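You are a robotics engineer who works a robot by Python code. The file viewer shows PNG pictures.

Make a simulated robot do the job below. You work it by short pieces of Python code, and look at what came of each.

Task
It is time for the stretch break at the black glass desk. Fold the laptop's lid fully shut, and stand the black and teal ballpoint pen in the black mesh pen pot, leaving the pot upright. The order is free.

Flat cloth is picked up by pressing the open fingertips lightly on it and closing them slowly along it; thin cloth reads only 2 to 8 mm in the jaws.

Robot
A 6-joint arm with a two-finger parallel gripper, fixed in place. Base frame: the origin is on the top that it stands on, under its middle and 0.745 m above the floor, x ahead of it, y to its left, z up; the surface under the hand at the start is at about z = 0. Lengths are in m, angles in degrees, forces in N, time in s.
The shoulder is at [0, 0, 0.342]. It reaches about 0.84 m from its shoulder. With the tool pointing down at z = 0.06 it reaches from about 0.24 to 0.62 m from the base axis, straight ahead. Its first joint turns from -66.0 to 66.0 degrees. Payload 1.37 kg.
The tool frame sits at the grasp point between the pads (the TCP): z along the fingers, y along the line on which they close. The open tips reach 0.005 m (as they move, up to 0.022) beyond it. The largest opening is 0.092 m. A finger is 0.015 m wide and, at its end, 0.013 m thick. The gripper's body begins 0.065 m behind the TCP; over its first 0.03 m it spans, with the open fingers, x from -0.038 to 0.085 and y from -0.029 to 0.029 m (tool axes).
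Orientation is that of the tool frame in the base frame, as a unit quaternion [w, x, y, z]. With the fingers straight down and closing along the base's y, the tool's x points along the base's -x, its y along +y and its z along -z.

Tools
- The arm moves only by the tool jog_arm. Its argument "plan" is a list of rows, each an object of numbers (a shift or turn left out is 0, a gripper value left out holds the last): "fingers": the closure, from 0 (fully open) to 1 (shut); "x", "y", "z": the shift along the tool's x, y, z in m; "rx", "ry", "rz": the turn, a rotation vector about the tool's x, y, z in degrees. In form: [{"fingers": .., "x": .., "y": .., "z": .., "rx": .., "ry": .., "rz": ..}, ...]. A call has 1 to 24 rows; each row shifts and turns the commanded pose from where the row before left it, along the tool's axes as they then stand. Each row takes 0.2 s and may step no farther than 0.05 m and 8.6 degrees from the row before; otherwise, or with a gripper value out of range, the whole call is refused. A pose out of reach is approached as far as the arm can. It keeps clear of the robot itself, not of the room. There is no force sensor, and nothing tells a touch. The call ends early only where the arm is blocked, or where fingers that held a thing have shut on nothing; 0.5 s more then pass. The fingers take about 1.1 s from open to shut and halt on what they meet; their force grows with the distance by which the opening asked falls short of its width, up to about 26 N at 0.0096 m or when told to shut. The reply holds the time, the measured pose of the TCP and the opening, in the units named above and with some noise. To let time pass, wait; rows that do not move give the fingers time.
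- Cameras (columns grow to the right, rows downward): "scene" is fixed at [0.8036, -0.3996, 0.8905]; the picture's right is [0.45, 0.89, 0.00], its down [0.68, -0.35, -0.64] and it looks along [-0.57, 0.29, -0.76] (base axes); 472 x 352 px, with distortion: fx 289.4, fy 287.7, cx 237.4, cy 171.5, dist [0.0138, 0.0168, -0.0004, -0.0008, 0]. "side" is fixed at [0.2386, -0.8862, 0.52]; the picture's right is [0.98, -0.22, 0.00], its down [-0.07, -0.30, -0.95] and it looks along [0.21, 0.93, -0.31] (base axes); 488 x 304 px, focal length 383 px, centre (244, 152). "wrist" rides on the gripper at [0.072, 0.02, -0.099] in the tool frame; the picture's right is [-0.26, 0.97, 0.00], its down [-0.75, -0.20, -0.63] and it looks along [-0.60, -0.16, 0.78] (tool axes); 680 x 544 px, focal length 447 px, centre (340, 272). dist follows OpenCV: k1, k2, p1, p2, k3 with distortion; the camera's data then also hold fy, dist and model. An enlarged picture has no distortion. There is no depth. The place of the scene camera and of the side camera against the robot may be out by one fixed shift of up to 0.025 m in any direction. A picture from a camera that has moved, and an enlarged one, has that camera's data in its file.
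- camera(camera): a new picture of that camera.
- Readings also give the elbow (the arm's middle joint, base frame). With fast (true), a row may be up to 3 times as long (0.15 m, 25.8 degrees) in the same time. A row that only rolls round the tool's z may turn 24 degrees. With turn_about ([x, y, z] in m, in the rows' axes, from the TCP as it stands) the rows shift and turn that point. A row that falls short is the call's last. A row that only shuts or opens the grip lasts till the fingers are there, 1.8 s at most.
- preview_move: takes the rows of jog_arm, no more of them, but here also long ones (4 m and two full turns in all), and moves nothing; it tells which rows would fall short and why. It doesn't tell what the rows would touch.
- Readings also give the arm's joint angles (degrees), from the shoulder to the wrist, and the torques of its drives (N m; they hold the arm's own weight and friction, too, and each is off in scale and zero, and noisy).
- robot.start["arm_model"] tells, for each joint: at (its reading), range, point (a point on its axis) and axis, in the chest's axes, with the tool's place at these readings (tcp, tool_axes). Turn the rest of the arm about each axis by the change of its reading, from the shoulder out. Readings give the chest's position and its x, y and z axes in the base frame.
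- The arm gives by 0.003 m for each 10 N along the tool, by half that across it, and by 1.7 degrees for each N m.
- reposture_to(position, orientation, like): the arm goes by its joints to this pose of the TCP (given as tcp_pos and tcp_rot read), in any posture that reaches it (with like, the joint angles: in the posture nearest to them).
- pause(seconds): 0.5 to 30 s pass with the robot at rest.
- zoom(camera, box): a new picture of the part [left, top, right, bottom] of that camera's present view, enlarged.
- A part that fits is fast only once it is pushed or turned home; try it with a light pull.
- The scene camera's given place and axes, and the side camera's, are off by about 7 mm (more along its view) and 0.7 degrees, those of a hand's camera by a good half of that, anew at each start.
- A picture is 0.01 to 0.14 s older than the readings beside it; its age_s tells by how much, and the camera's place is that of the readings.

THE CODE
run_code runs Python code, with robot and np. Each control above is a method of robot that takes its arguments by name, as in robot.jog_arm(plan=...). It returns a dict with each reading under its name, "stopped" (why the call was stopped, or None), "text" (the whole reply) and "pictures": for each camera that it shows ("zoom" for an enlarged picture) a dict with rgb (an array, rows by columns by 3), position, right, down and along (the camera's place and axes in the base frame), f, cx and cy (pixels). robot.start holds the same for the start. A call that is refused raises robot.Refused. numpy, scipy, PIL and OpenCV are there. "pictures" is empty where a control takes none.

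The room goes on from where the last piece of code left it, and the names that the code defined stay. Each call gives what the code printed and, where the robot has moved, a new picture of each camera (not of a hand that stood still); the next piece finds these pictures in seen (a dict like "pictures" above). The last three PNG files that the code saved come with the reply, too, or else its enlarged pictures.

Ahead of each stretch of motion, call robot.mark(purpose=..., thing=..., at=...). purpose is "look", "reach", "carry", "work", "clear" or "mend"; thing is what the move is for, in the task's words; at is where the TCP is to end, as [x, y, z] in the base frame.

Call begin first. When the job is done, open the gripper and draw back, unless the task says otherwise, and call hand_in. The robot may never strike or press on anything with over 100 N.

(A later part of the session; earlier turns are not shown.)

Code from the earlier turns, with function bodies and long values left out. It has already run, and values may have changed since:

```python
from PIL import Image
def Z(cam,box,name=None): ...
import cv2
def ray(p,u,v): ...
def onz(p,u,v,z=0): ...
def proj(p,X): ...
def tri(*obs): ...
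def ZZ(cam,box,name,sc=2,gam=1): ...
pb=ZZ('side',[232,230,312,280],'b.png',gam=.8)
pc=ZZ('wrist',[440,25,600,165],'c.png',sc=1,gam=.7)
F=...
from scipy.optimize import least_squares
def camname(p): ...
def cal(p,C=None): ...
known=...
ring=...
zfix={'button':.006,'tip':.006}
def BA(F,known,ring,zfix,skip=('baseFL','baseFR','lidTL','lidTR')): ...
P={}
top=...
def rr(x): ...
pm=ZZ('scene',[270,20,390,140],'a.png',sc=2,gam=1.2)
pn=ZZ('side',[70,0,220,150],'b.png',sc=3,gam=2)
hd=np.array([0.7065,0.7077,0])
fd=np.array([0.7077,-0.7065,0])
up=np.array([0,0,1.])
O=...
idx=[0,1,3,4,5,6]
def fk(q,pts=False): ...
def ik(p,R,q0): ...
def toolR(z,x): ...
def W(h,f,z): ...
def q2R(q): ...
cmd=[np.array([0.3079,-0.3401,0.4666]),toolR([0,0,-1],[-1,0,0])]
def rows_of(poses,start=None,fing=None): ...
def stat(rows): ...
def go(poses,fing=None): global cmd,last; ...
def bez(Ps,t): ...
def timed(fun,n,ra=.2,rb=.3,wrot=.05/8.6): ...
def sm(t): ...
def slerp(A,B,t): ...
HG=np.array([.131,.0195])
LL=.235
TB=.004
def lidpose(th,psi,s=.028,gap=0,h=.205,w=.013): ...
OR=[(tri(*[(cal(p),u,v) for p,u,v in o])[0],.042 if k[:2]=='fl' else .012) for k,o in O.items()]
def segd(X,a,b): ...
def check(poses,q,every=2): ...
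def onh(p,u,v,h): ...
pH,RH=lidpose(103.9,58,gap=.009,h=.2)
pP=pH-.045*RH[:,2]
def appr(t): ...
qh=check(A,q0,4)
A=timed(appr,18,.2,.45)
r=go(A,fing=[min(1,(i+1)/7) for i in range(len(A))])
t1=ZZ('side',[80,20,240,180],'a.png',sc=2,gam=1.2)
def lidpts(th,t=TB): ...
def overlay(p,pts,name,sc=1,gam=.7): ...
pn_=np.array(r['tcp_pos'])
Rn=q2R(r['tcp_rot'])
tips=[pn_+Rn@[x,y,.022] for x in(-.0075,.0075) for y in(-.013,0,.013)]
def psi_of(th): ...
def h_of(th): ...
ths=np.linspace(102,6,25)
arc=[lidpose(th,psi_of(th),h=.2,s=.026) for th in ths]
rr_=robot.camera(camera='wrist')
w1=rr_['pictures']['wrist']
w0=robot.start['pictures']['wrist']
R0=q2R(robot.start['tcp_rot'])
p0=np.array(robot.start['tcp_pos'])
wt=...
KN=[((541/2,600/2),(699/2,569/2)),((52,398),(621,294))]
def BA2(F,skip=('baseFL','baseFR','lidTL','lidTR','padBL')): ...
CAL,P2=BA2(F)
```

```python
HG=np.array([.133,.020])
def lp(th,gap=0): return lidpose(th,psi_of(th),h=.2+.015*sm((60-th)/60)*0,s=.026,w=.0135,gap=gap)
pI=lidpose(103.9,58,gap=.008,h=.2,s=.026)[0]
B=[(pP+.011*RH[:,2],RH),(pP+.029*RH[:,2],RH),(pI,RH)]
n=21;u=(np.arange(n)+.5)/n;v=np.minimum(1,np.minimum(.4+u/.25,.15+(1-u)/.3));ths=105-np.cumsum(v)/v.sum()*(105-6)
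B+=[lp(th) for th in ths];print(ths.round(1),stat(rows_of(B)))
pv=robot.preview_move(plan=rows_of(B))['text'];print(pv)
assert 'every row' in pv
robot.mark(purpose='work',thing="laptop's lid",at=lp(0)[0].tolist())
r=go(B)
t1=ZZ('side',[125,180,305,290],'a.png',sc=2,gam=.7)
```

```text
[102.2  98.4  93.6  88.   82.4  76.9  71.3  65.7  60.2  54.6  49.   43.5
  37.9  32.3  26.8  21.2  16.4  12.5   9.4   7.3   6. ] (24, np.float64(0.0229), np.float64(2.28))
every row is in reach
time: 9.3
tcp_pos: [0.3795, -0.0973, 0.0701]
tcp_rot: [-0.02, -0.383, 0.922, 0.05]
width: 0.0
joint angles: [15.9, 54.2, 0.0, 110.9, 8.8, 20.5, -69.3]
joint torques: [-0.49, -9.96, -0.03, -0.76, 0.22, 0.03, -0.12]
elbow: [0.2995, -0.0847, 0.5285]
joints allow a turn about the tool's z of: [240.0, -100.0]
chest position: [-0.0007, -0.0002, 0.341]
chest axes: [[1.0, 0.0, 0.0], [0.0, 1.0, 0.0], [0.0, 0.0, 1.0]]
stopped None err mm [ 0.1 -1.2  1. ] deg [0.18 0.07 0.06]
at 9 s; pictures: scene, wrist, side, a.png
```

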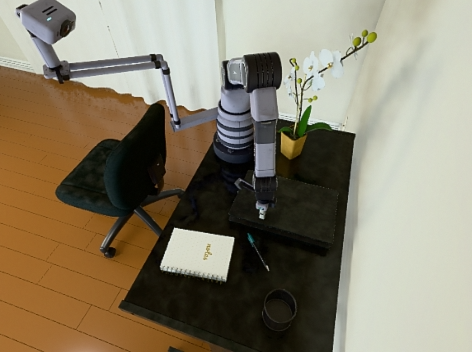

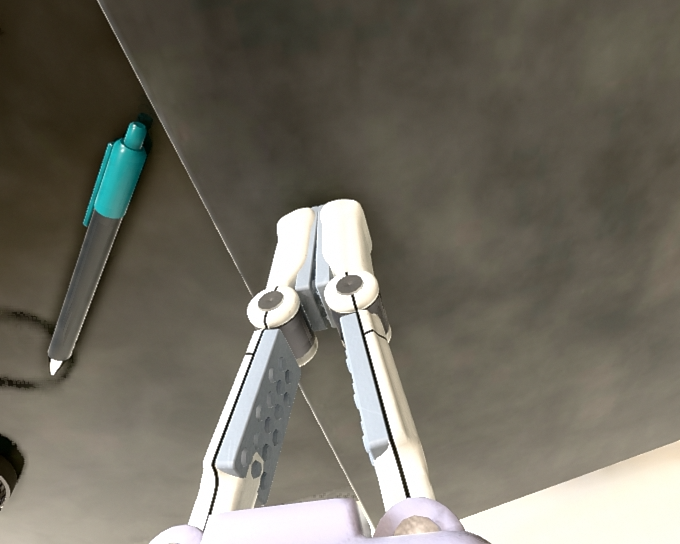

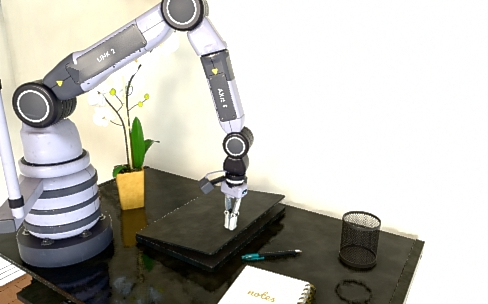

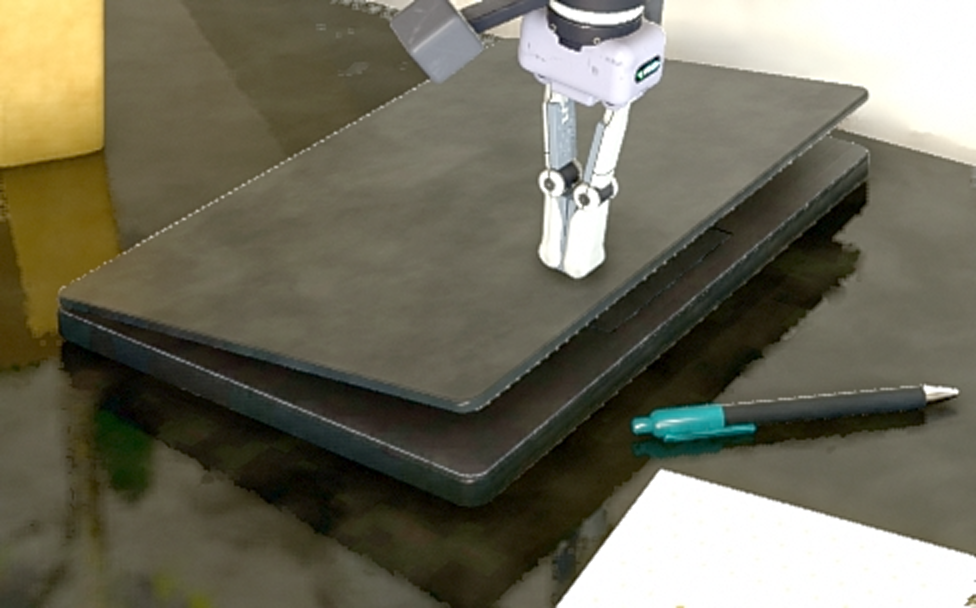

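```python
g1=ZZ('side',[190,245,240,277],'a.png',sc=2,gam=.6)
w2=ZZ('wrist',[0,105,200,390],'b.png',sc=2,gam=.9)
print(r['tcp_pos'],cmd[0])
```

```text
[0.3795, -0.0973, 0.0701] [ 0.37939186 -0.09614814  0.06911515]
at 9 s; pictures: a.png, b.png
```

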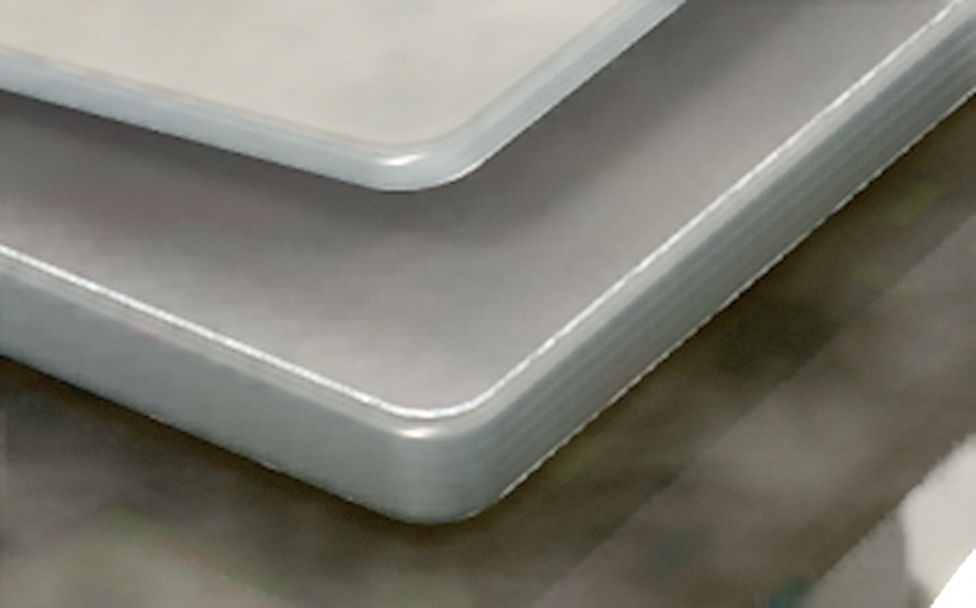

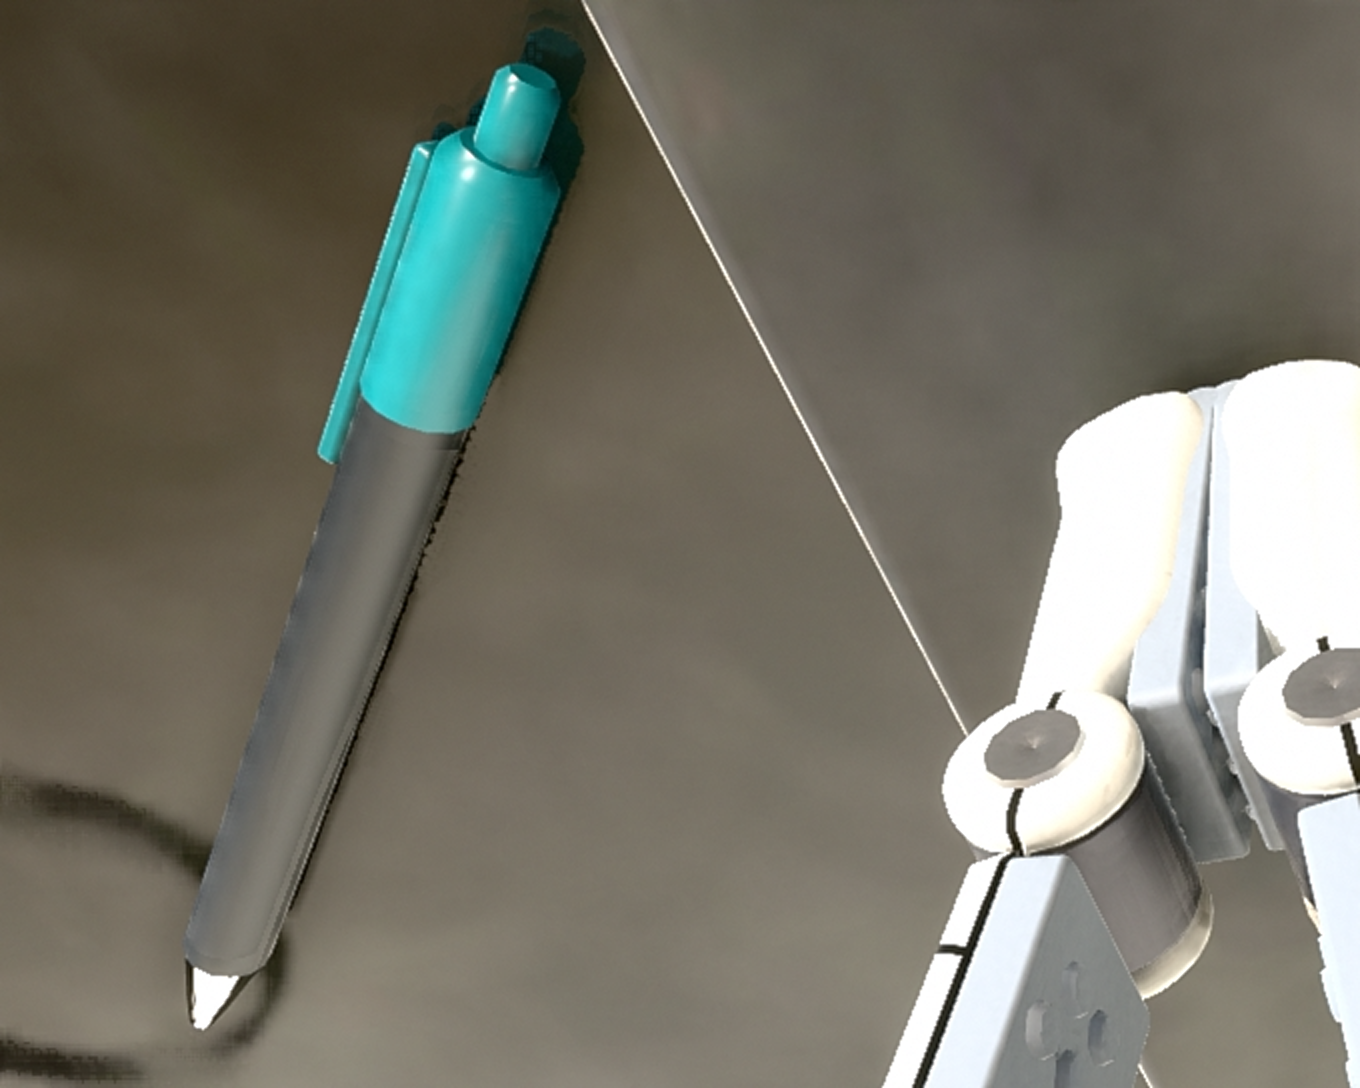

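```python
a=onh(g1,400,191,.091);b=onh(g1,425,417,.091);print(a,b)
Xc=W(.091,.365,.017);print('px per mm',(proj(cal(g1),Xc)-proj(cal(g1),Xc+[0,0,.03]))/30)
pE,RE=lp(0);pE=pE.copy();pE[2]=.043
c1=[c.copy() for c in cmd]
C=[(c1[0]+(pE-c1[0])*k,RE) for k in(.2,.5,.74,.88,.96,1)]
robot.mark(purpose='work',thing="laptop's lid",at=pE.tolist())
r=go(C)
g2=ZZ('side',[190,245,240,277],'a.png',sc=2,gam=.6)
t1=ZZ('side',[125,180,305,290],'b.png',sc=2,gam=.7)
```

```text
[0.3597 0.0432] [0.3624 0.0152]
px per mm [0.18348481 7.82565677]
time: 10.8
tcp_pos: [0.3811, -0.0977, 0.044]
tcp_rot: [-0.02, -0.383, 0.922, 0.05]
width: 0.0
joint angles: [15.9, 58.0, 0.0, 109.4, 9.9, 18.2, -70.5]
joint torques: [-0.89, -9.1, -0.19, -1.05, 0.09, -0.28, -0.02]
elbow: [0.308, -0.0885, 0.5073]
joints allow a turn about the tool's z of: [240.0, -100.0]
chest position: [-0.0007, -0.0002, 0.341]
chest axes: [[1.0, 0.0, 0.0], [0.0, 1.0, 0.0], [0.0, 0.0, 1.0]]
stopped None err mm [ 0.3 -0.1  1. ] deg [0.18 0.07 0.06]
at 11 s; pictures: scene, wrist, side, a.png, b.png
```

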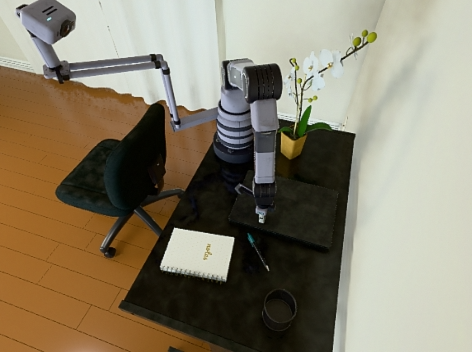

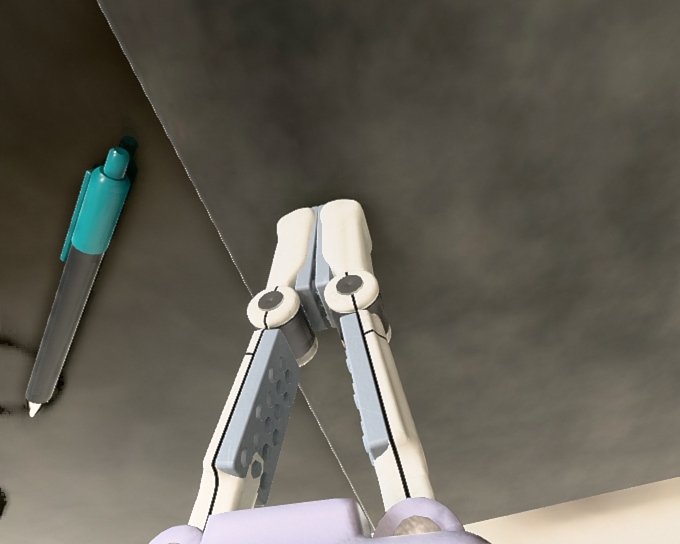

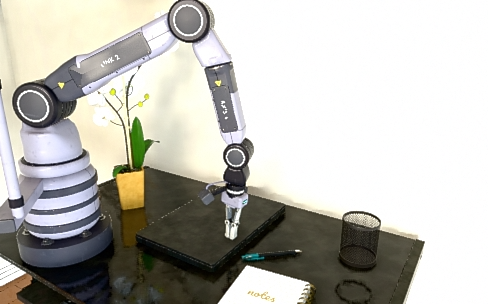

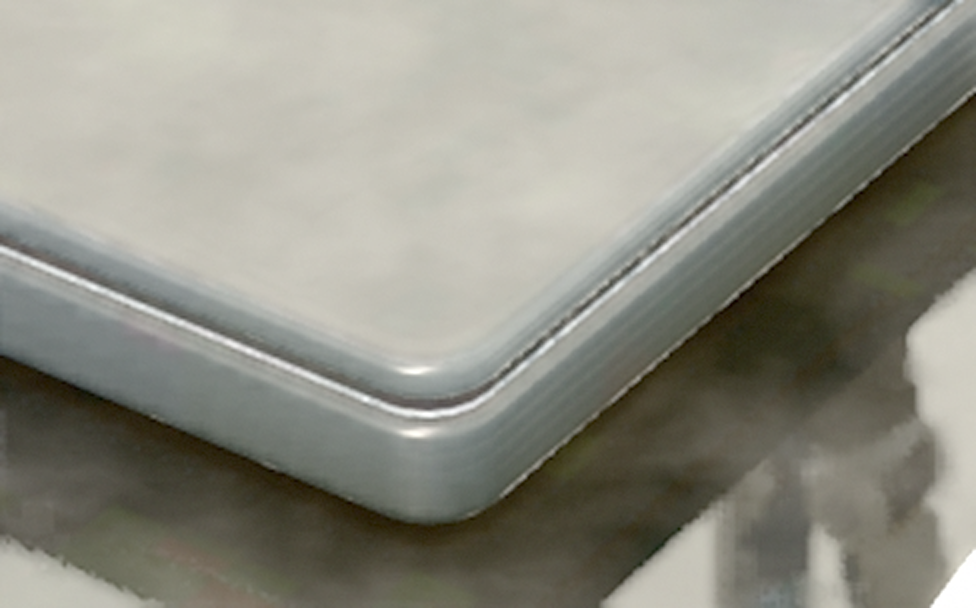

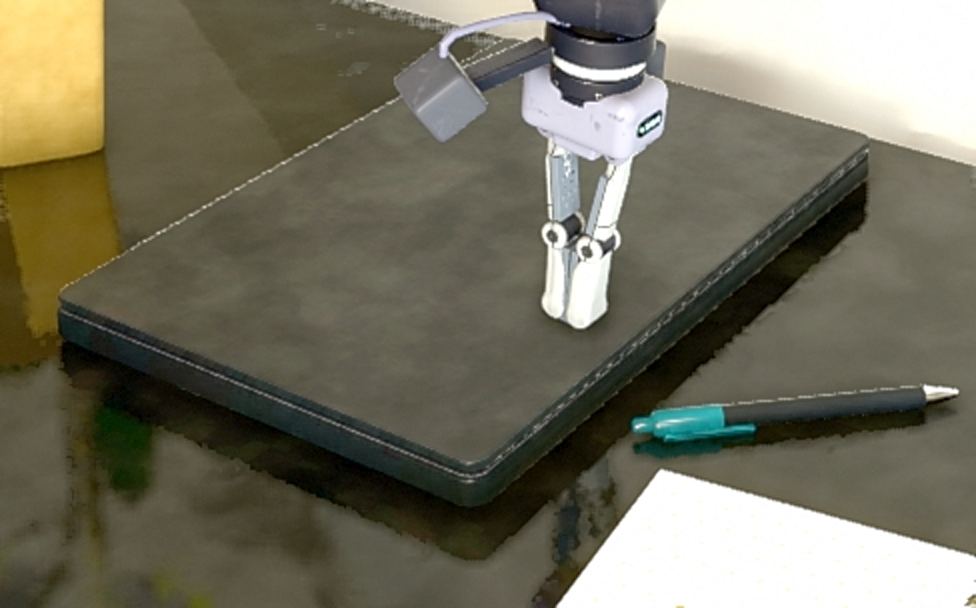

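```python
g3=ZZ('side',[130,222,180,254],'a.png',sc=2,gam=.6)
g4=ZZ('side',[130,220,220,276],'b.png',sc=3,gam=.6)
# rectify left side of laptop
q=cal(g4);fs=np.linspace(.12,.38,1300);zs=np.linspace(.032,-.004,540)
FF,ZZs=np.meshgrid(fs,zs);Xs=.0881*hd+FF[...,None]*fd+ZZs[...,None]*up-q['position']
al=Xs@q['along'];mu=(q['cx']+q['f']*(Xs@q['right'])/al).astype(np.float32);mv=(q['cy']+q['f']*(Xs@q['down'])/al).astype(np.float32)
Image.fromarray(cv2.remap(g4['rgb'],mu,mv,cv2.INTER_CUBIC)).save('b.png')
w3=ZZ('wrist',[0,135,200,430],'c.png',sc=2,gam=.9)
```

```text
at 11 s; pictures: a.png, b.png, c.png
```

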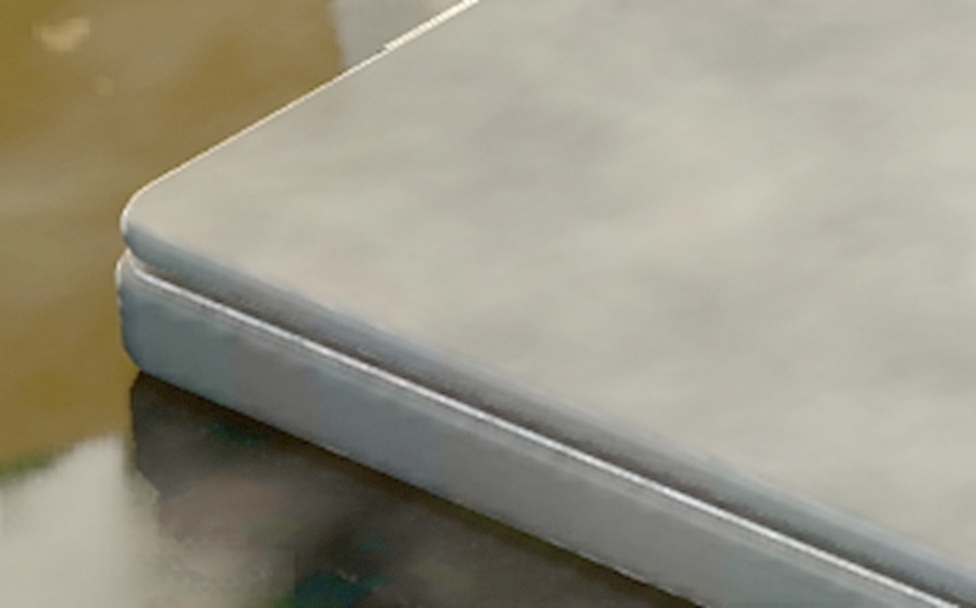

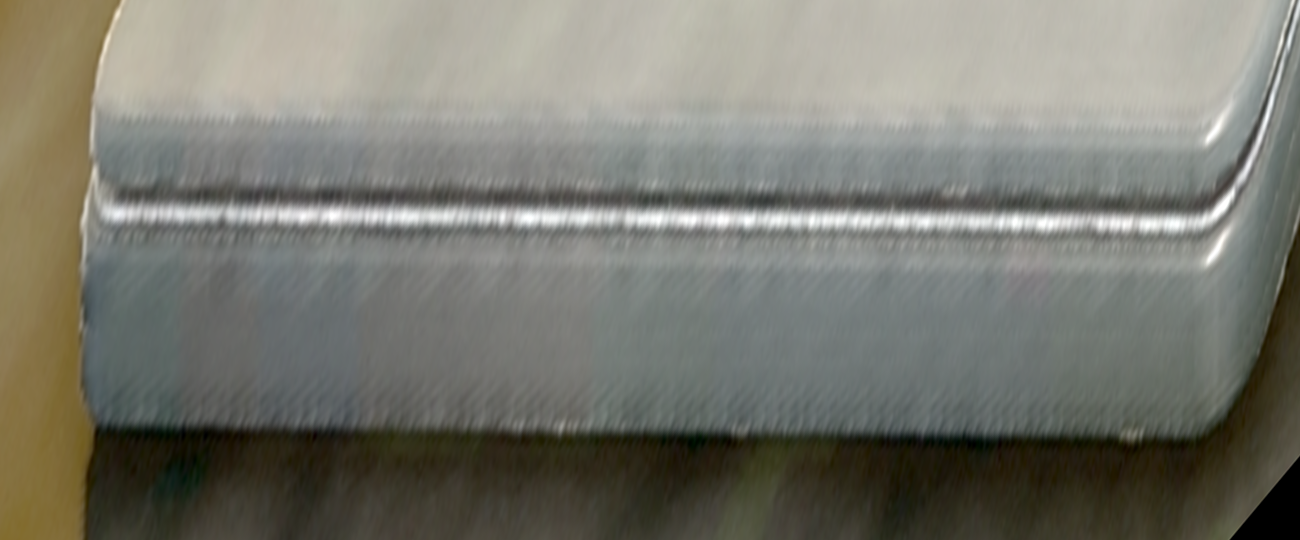

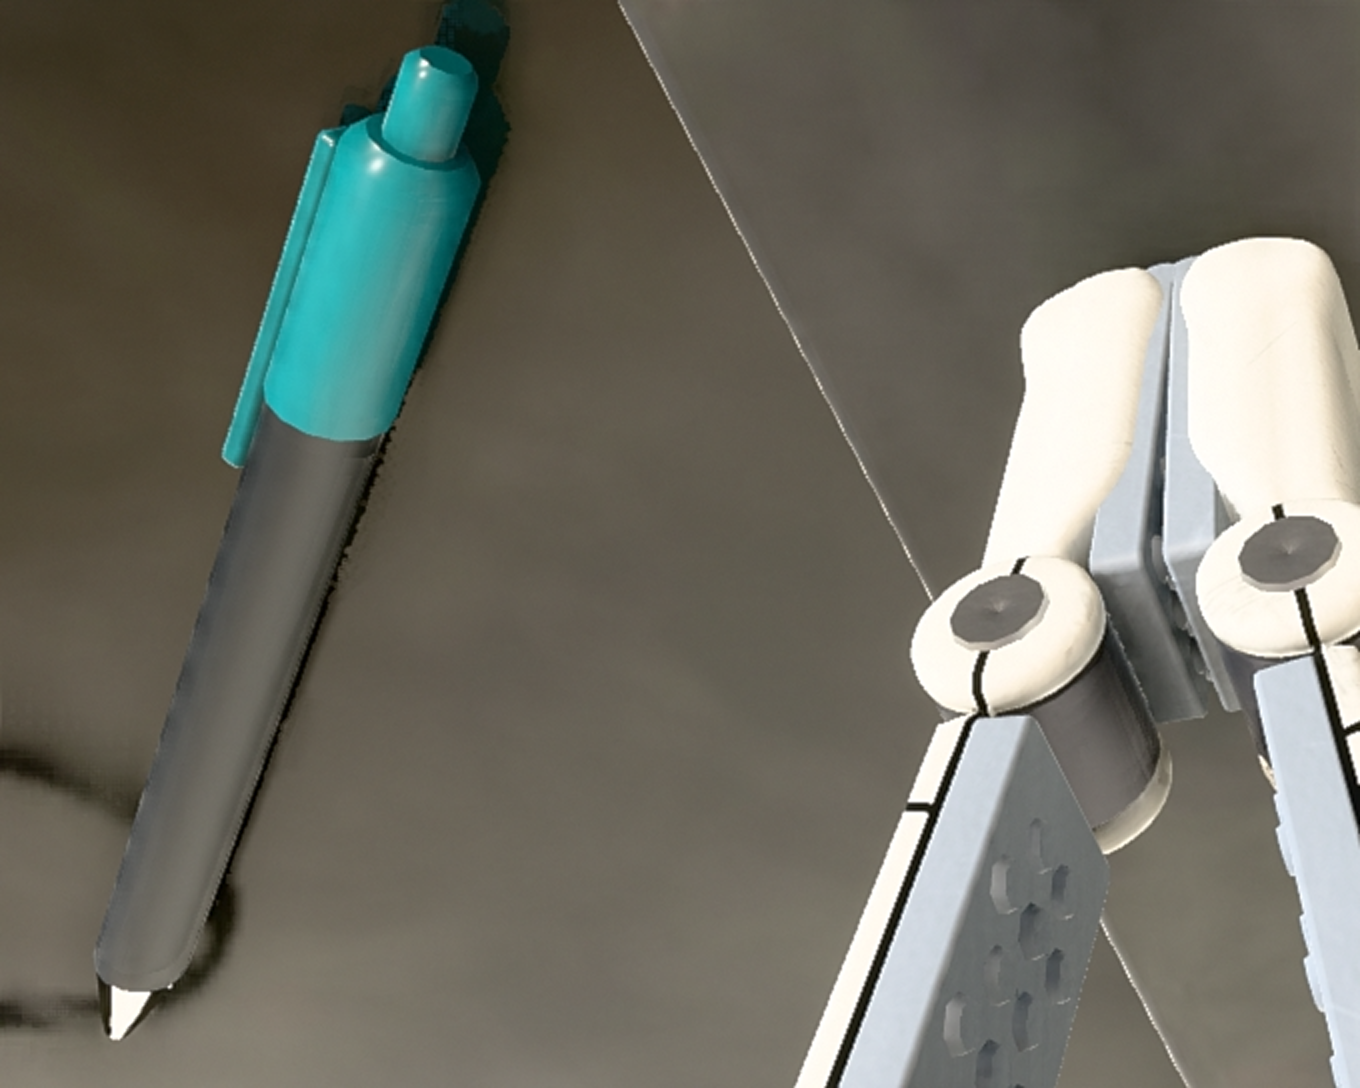

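```python
F['button']+=[(w2,532,78),(w3,444,61)];F['tip']+=[(w2,201,1023),(w3,116,1033)]
CAL,P2=BA2(F)
for k,c in CAL.items():print(k,c[:3].round(4),np.degrees(c[3:]).round(2))
for k in('button','tip','notecorner'):
    t=tri(*[(cal(p),u,v) for p,u,v in F[k]]);P[k]=P2[k];print(k,P[k].round(4),t[1])
for nm,uv in {'tealL':(264,385),'tealR':(395,420),'cliptopL':(318,135),'clipendL':(222,455),'shoulderR':(481,178)}.items(): print(nm,onz(cal(w3),*uv,.006).round(4))
print('clip end',tri((cal(w3),233,460),(cal(pb),392,339),(cal(pc),301,228)))
def rr(x): return [np.linalg.norm(onz(cal(p),u,v,x[2])[:2]-x[:2])-x[3] for p,u,v in top]
so=least_squares(rr,[.65,-.25,.1,.045]);print('pot',so.x);POT=so.x
pdv=P['tip']-P['button'];pdv[2]=0;PL=np.linalg.norm(pdv);pdv/=PL;print(PL,pdv)
qn=np.array(r['joint angles'])[idx]
RG=toolR([0,0,-1],-pdv);pG=P['button']+.023*pdv;pG[2]=.023
qg,e=ik(pG,RG,qn);print('grasp',pG,qg.round(0),e)
def place(phi,lean,tipoff=.02,tipz=.006,d=PL-.023):
    a=np.array([np.cos(np.radians(phi)),np.sin(np.radians(phi)),0]);l=np.radians(lean)
    R=toolR(a*np.cos(l)-up*np.sin(l),up)
    tip=np.r_[POT[:2],tipz]+tipoff*a
    return tip-R@[-d,0,.017],R
for phi in(-30,-40,-50,-60,-70):
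  for lean in(0,10,18):
    p,R=place(phi,lean);q,e=ik(p,R,[15,60,80,130,45,-20]);q2,e2=ik(p,R,[15,60,80,-130,45,-20]);print(phi,lean,p.round(3),q.round(0),round(e,4),q2.round(0),round(e2,4))
```

```text
[(np.float64(0.17), np.float64(0.01), np.float64(0.39)), (np.float64(0.24), np.float64(-0.32), np.float64(0.57)), (np.float64(0.32), np.float64(-0.14), np.float64(0.15)), (np.float64(0.32), np.float64(-0.14), np.float64(0.17))]
cost 16.749130351312278 180 102 R 0.10437705976711896 kn [ 0.0094  0.0089 -0.0214  0.0547 -0.038 ] dv [ 0.0001  0.      0.0001  0.0002  0.0007 -0.0003 -0.0002  0.      0.0001
 -0.0003 -0.001  -0.0003  0.0004 -0.0006  0.0002  0.0008  0.0005  0.0007
  0.      0.0005 -0.     -0.0009 -0.0001 -0.0004]
scene [0.0059 0.0023 0.0149] [ 0.17 -0.76  0.16]
side [-0.005   0.0172  0.0121] [-0.23  0.07 -0.39]
wrist [ 0.0036 -0.0017  0.0057] [-0.11 -0.1  -0.14]
button [ 0.3933 -0.1588  0.0065] [0.0001, 0.0005, 0.0009, 0.0008, 0.0011]
tip [ 0.5339 -0.1625  0.0058] [0.0001, 0.0003, 0.0008, 0.0011, 0.001]
notecorner [ 0.3936 -0.2093  0.0195] [0.0004, 0.0003, 0.0004]
tealL [ 0.4327 -0.1656  0.006 ]
tealR [ 0.4316 -0.1546  0.006 ]
cliptopL [ 0.4058 -0.1666  0.006 ]
clipendL [ 0.4423 -0.1674  0.006 ]
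shoulderR [ 0.4038 -0.1541  0.006 ]
clip end (array([ 0.4434, -0.1664,  0.004 ]), [0.0006, 0.0007, 0.0006])
pot [ 0.65190935 -0.20495812  0.0977629   0.04109066]
0.14073485804978883 [ 0.99964663 -0.02658221  0.        ]
grasp [ 0.41625512 -0.15937605  0.023     ] [ 21.  63. 100.   0.  17. -19.] 6.211220459151354e-09
-30 0 [ 0.655 -0.206  0.124] [ 13.  81.  76. 199.  68.  -7.] 0.0 [  13.   81.   76. -161.   68.   -7.] 0.0
-30 10 [ 0.672 -0.217  0.125] [ 13.  78.  73. 201.  52. -10.] 0.0 [  13.   78.   73. -159.   52.  -10.] 0.0
-30 18 [ 0.687 -0.225  0.123] [ 14.  77.  68. 205.  39. -15.] 0.0 [  14.   77.   68. -155.   39.  -15.] 0.0
-40 0 [ 0.654 -0.207  0.124] [  9.  82.  72. 214.  67. -14.] 0.0 [   9.   82.   72. -146.   67.  -14.] 0.0
-40 10 [ 0.67  -0.22   0.125] [ 11.  79.  69. 217.  53. -19.] 0.0 [  11.   79.   69. -143.   53.  -19.] 0.0
-40 18 [ 0.683 -0.231  0.123] [ 12.  78.  65. 224.  41. -26.] 0.0 [  12.   78.   65. -136.   41.  -26.] 0.0
-50 0 [ 0.654 -0.207  0.124] [  6.  84.  65. 228.  68. -23.] 0.0 [   6.   84.   65. -132.   68.  -23.] 0.0
-50 10 [ 0.667 -0.223  0.125] [  8.  81.  63. 233.  55. -29.] 0.0 [   8.   81.   63. -127.   55.  -29.] 0.0
-50 18 [ 0.678 -0.236  0.123] [ 10.  80.  59. 241.  45. -37.] 0.0 [  10.   80.   59. -119.   45.  -37.] 0.0
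-60 0 [ 0.653 -0.208  0.124] [  4.  88.  54. 242.  70. -33.] 0.0 [   4.   88.   54. -118.   70.  -33.] 0.0
-60 10 [ 0.664 -0.225  0.125] [  6.  84.  53. 249.  59. -39.] 0.0 [   6.   84.   53. -111.   59.  -39.] 0.0
-60 18 [ 0.672 -0.24   0.123] [  8.  83.  50. 257.  50. -48.] 0.0 [   8.   83.   50. -103.   50.  -48.] 0.0
-70 0 [ 0.653 -0.208  0.124] [  2.  94.  37. 255.  73. -46.] 0.0 [   2.   94.   37. -105.   73.  -46.] 0.0
-70 10 [ 0.66  -0.227  0.125] [  5.  90.  39. 262.  65. -51.] 0.0 [  5.  90.  39. -98.  65. -51.] 0.0
-70 18 [ 0.666 -0.243  0.123] [  7.  88.  37. 270.  58. -59.] 0.0 [  7.  88.  37. -90.  58. -59.] 0.0
at 11 s; pictures: none, as the robot has not moved
```

```python
pG=np.array([.4165,-.1602,.022])
c1=[c.copy() for c in cmd];pA=pG+[0,0,.028]
def topen(t): return bez([c1[0],c1[0]+[0,0,.04],pA+[0,0,.04],pA],t),slerp(c1[1],RG,sm((t-.08)/.84))
D=timed(topen,11,.2,.25);print(stat(rows_of(D)));check(D,qn,3)
pv=robot.preview_move(plan=rows_of(D+[(pG,RG)]))['text'];print(pv);assert 'every row' in pv
robot.mark(purpose='reach',thing="black and teal ballpoint pen",at=pG.tolist())
r=go(D,fing=[1,1,.92,.84,.76,.68,.63,.63,.63,.63,.63])
w4=ZZ('wrist',[200,130,480,400],'a.png',sc=2,gam=.9)
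t1=ZZ('side',[190,215,310,290],'b.png',sc=2,gam=.7)
```

```text
(11, np.float64(0.0146), np.float64(6.08))
0 [ 0.381 -0.098  0.051] hf 0.2 0.339 [ 16.  57. 110.   9.  19. -70.] 0.0 orchid 0.077
3 [ 0.393 -0.119  0.074] hf 0.193 0.363 [ 18.  54. 108.   7.  21. -54.] 0.0 orchid 0.077
6 [ 0.405 -0.14   0.076] hf 0.187 0.386 [ 20.  55. 106.   3.  21. -35.] 0.0 orchid 0.078
9 [ 0.416 -0.16   0.057] hf 0.181 0.407 [ 21.  58. 102.   0.  20. -19.] 0.0 orchid 0.078
10 [ 0.416 -0.16   0.05 ] hf 0.181 0.408 [ 21.  59. 101.   0.  20. -20.] 0.0 orchid 0.078
every row is in reach
time: 13.4
tcp_pos: [0.4179, -0.1599, 0.0491]
tcp_rot: [-0.002, 0.015, 1.0, 0.001]
width: 0.0336
joint angles: [21.0, 59.3, 0.0, 101.0, 0.1, 19.8, -19.4]
joint torques: [-0.98, -10.85, 0.14, -1.26, 0.11, -0.08, -0.03]
elbow: [0.3021, -0.1159, 0.5017]
joints allow a turn about the tool's z of: [190.0, -150.0]
chest position: [-0.0007, -0.0002, 0.341]
chest axes: [[1.0, 0.0, 0.0], [0.0, 1.0, 0.0], [0.0, 0.0, 1.0]]
stopped None err mm [ 1.4  0.3 -0.9] deg [ 0.12  0.23 -0.2 ]
at 13 s; pictures: scene, wrist, side, a.png, b.png
```

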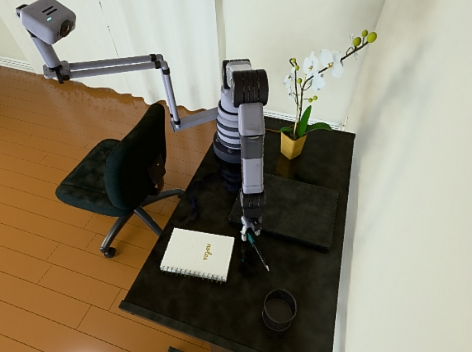

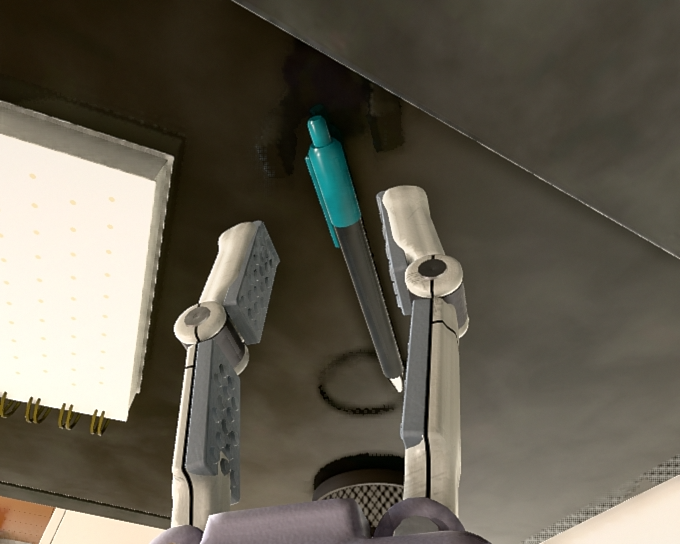

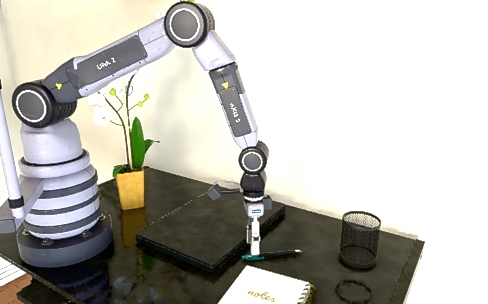

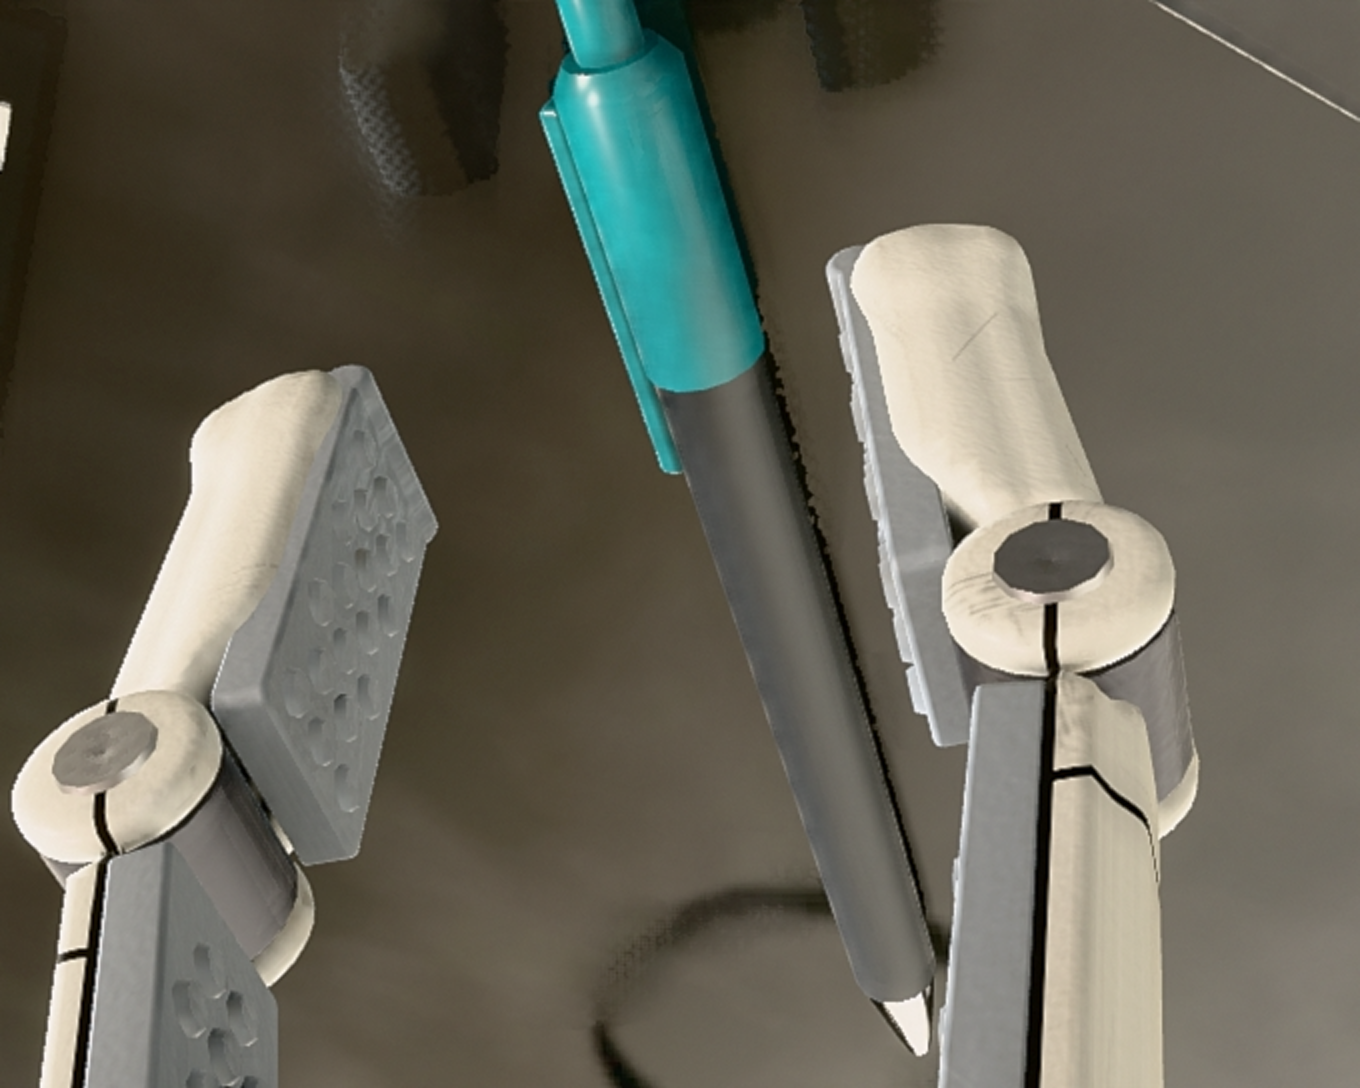

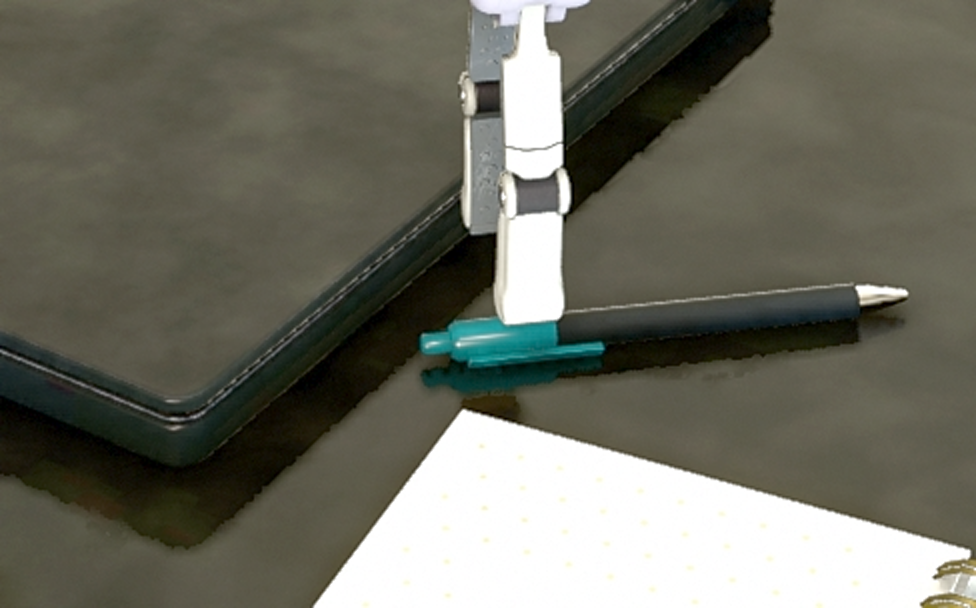

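```python
t2=ZZ('side',[232,238,280,270],'a.png',sc=2,gam=.6)
print('px/mm',(proj(cal(t2),[.41,-.143,-.027])-proj(cal(t2),[.41,-.143,.027]))/54, 'pred tip',proj(cal(t2),[.4165,-.143,.029]),proj(cal(t2),[.4165,-.143,-.029]))
for nm,uv in {'tealL':(645,375),'tealR':(764,345),'tip':(921,1051),'clip':(663,468)}.items(): print(nm,onz(cal(w4),*uv,.0055).round(4))
for nm,uv in {'padL':(366,372),'padL2':(437,524),'padR':(828,262)}.items(): print(nm,onz(cal(w4),*uv,.029).round(4))
```

```text
px/mm [-0.07996511  7.17841977] pred tip [378.96106664 107.44996684] [373.2334911  523.29525584]
tealL [ 0.4314 -0.1656  0.0055]
tealR [ 0.4314 -0.1545  0.0055]
tip [ 0.536  -0.1626  0.0055]
clip [ 0.4417 -0.1671  0.0055]
padL [ 0.4109 -0.1805  0.029 ]
padL2 [ 0.4258 -0.1807  0.029 ]
padR [ 0.4119 -0.1453  0.029 ]
at 13 s; pictures: a.png
```

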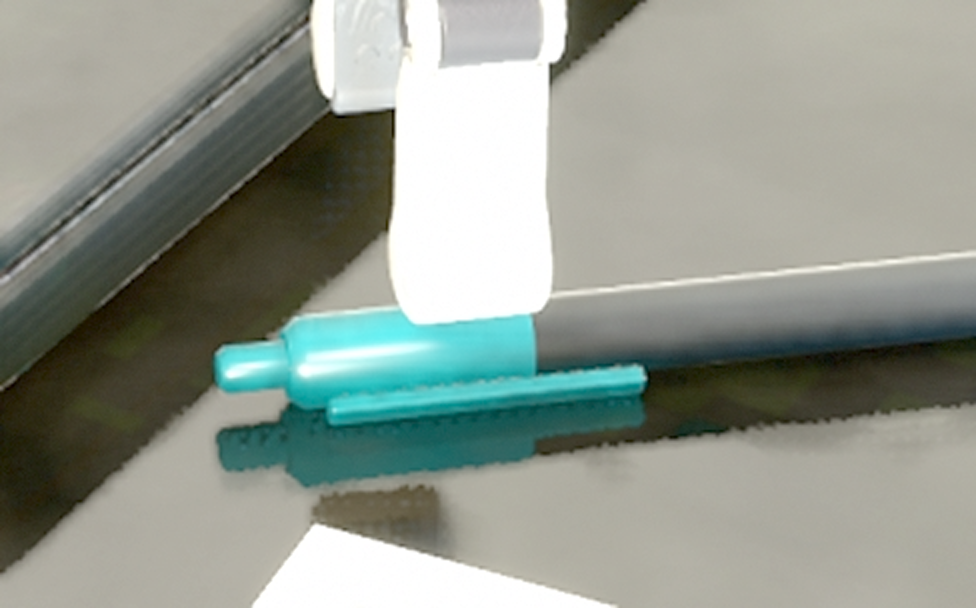

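```python
pG=np.array([.4162,-.1595,.0228]);c1=[c.copy() for c in cmd]
E=[(c1[0]+(pG-c1[0])*k,RG) for k in(.2,.55,.82,.96,1,1,1,1)]
robot.mark(purpose='reach',thing="black and teal ballpoint pen",at=pG.tolist())
r=go(E,fing=[.63,.63,.63,.63,.68,.77,.86,1])
w5=ZZ('wrist',[200,130,480,400],'a.png',sc=2,gam=.9)
t2=ZZ('side',[232,238,280,270],'b.png',sc=2,gam=.6)
```

```text
time: 16.0
tcp_pos: [0.4173, -0.1599, 0.0239]
tcp_rot: [-0.001, 0.014, 1.0, 0.0]
width: 0.0107
joint angles: [20.9, 62.9, 0.0, 99.7, -0.2, 17.4, -19.2]
joint torques: [-0.67, -9.68, -0.01, -1.52, 0.08, -0.06, -0.06]
elbow: [0.3098, -0.1204, 0.4769]
joints allow a turn about the tool's z of: [190.0, -150.0]
chest position: [-0.0007, -0.0002, 0.341]
chest axes: [[1.0, 0.0, 0.0], [0.0, 1.0, 0.0], [0.0, 0.0, 1.0]]
stopped None err mm [ 1.1 -0.4  1.1] deg [ 0.    0.11 -0.08]
at 16 s; pictures: scene, wrist, side, a.png, b.png
```

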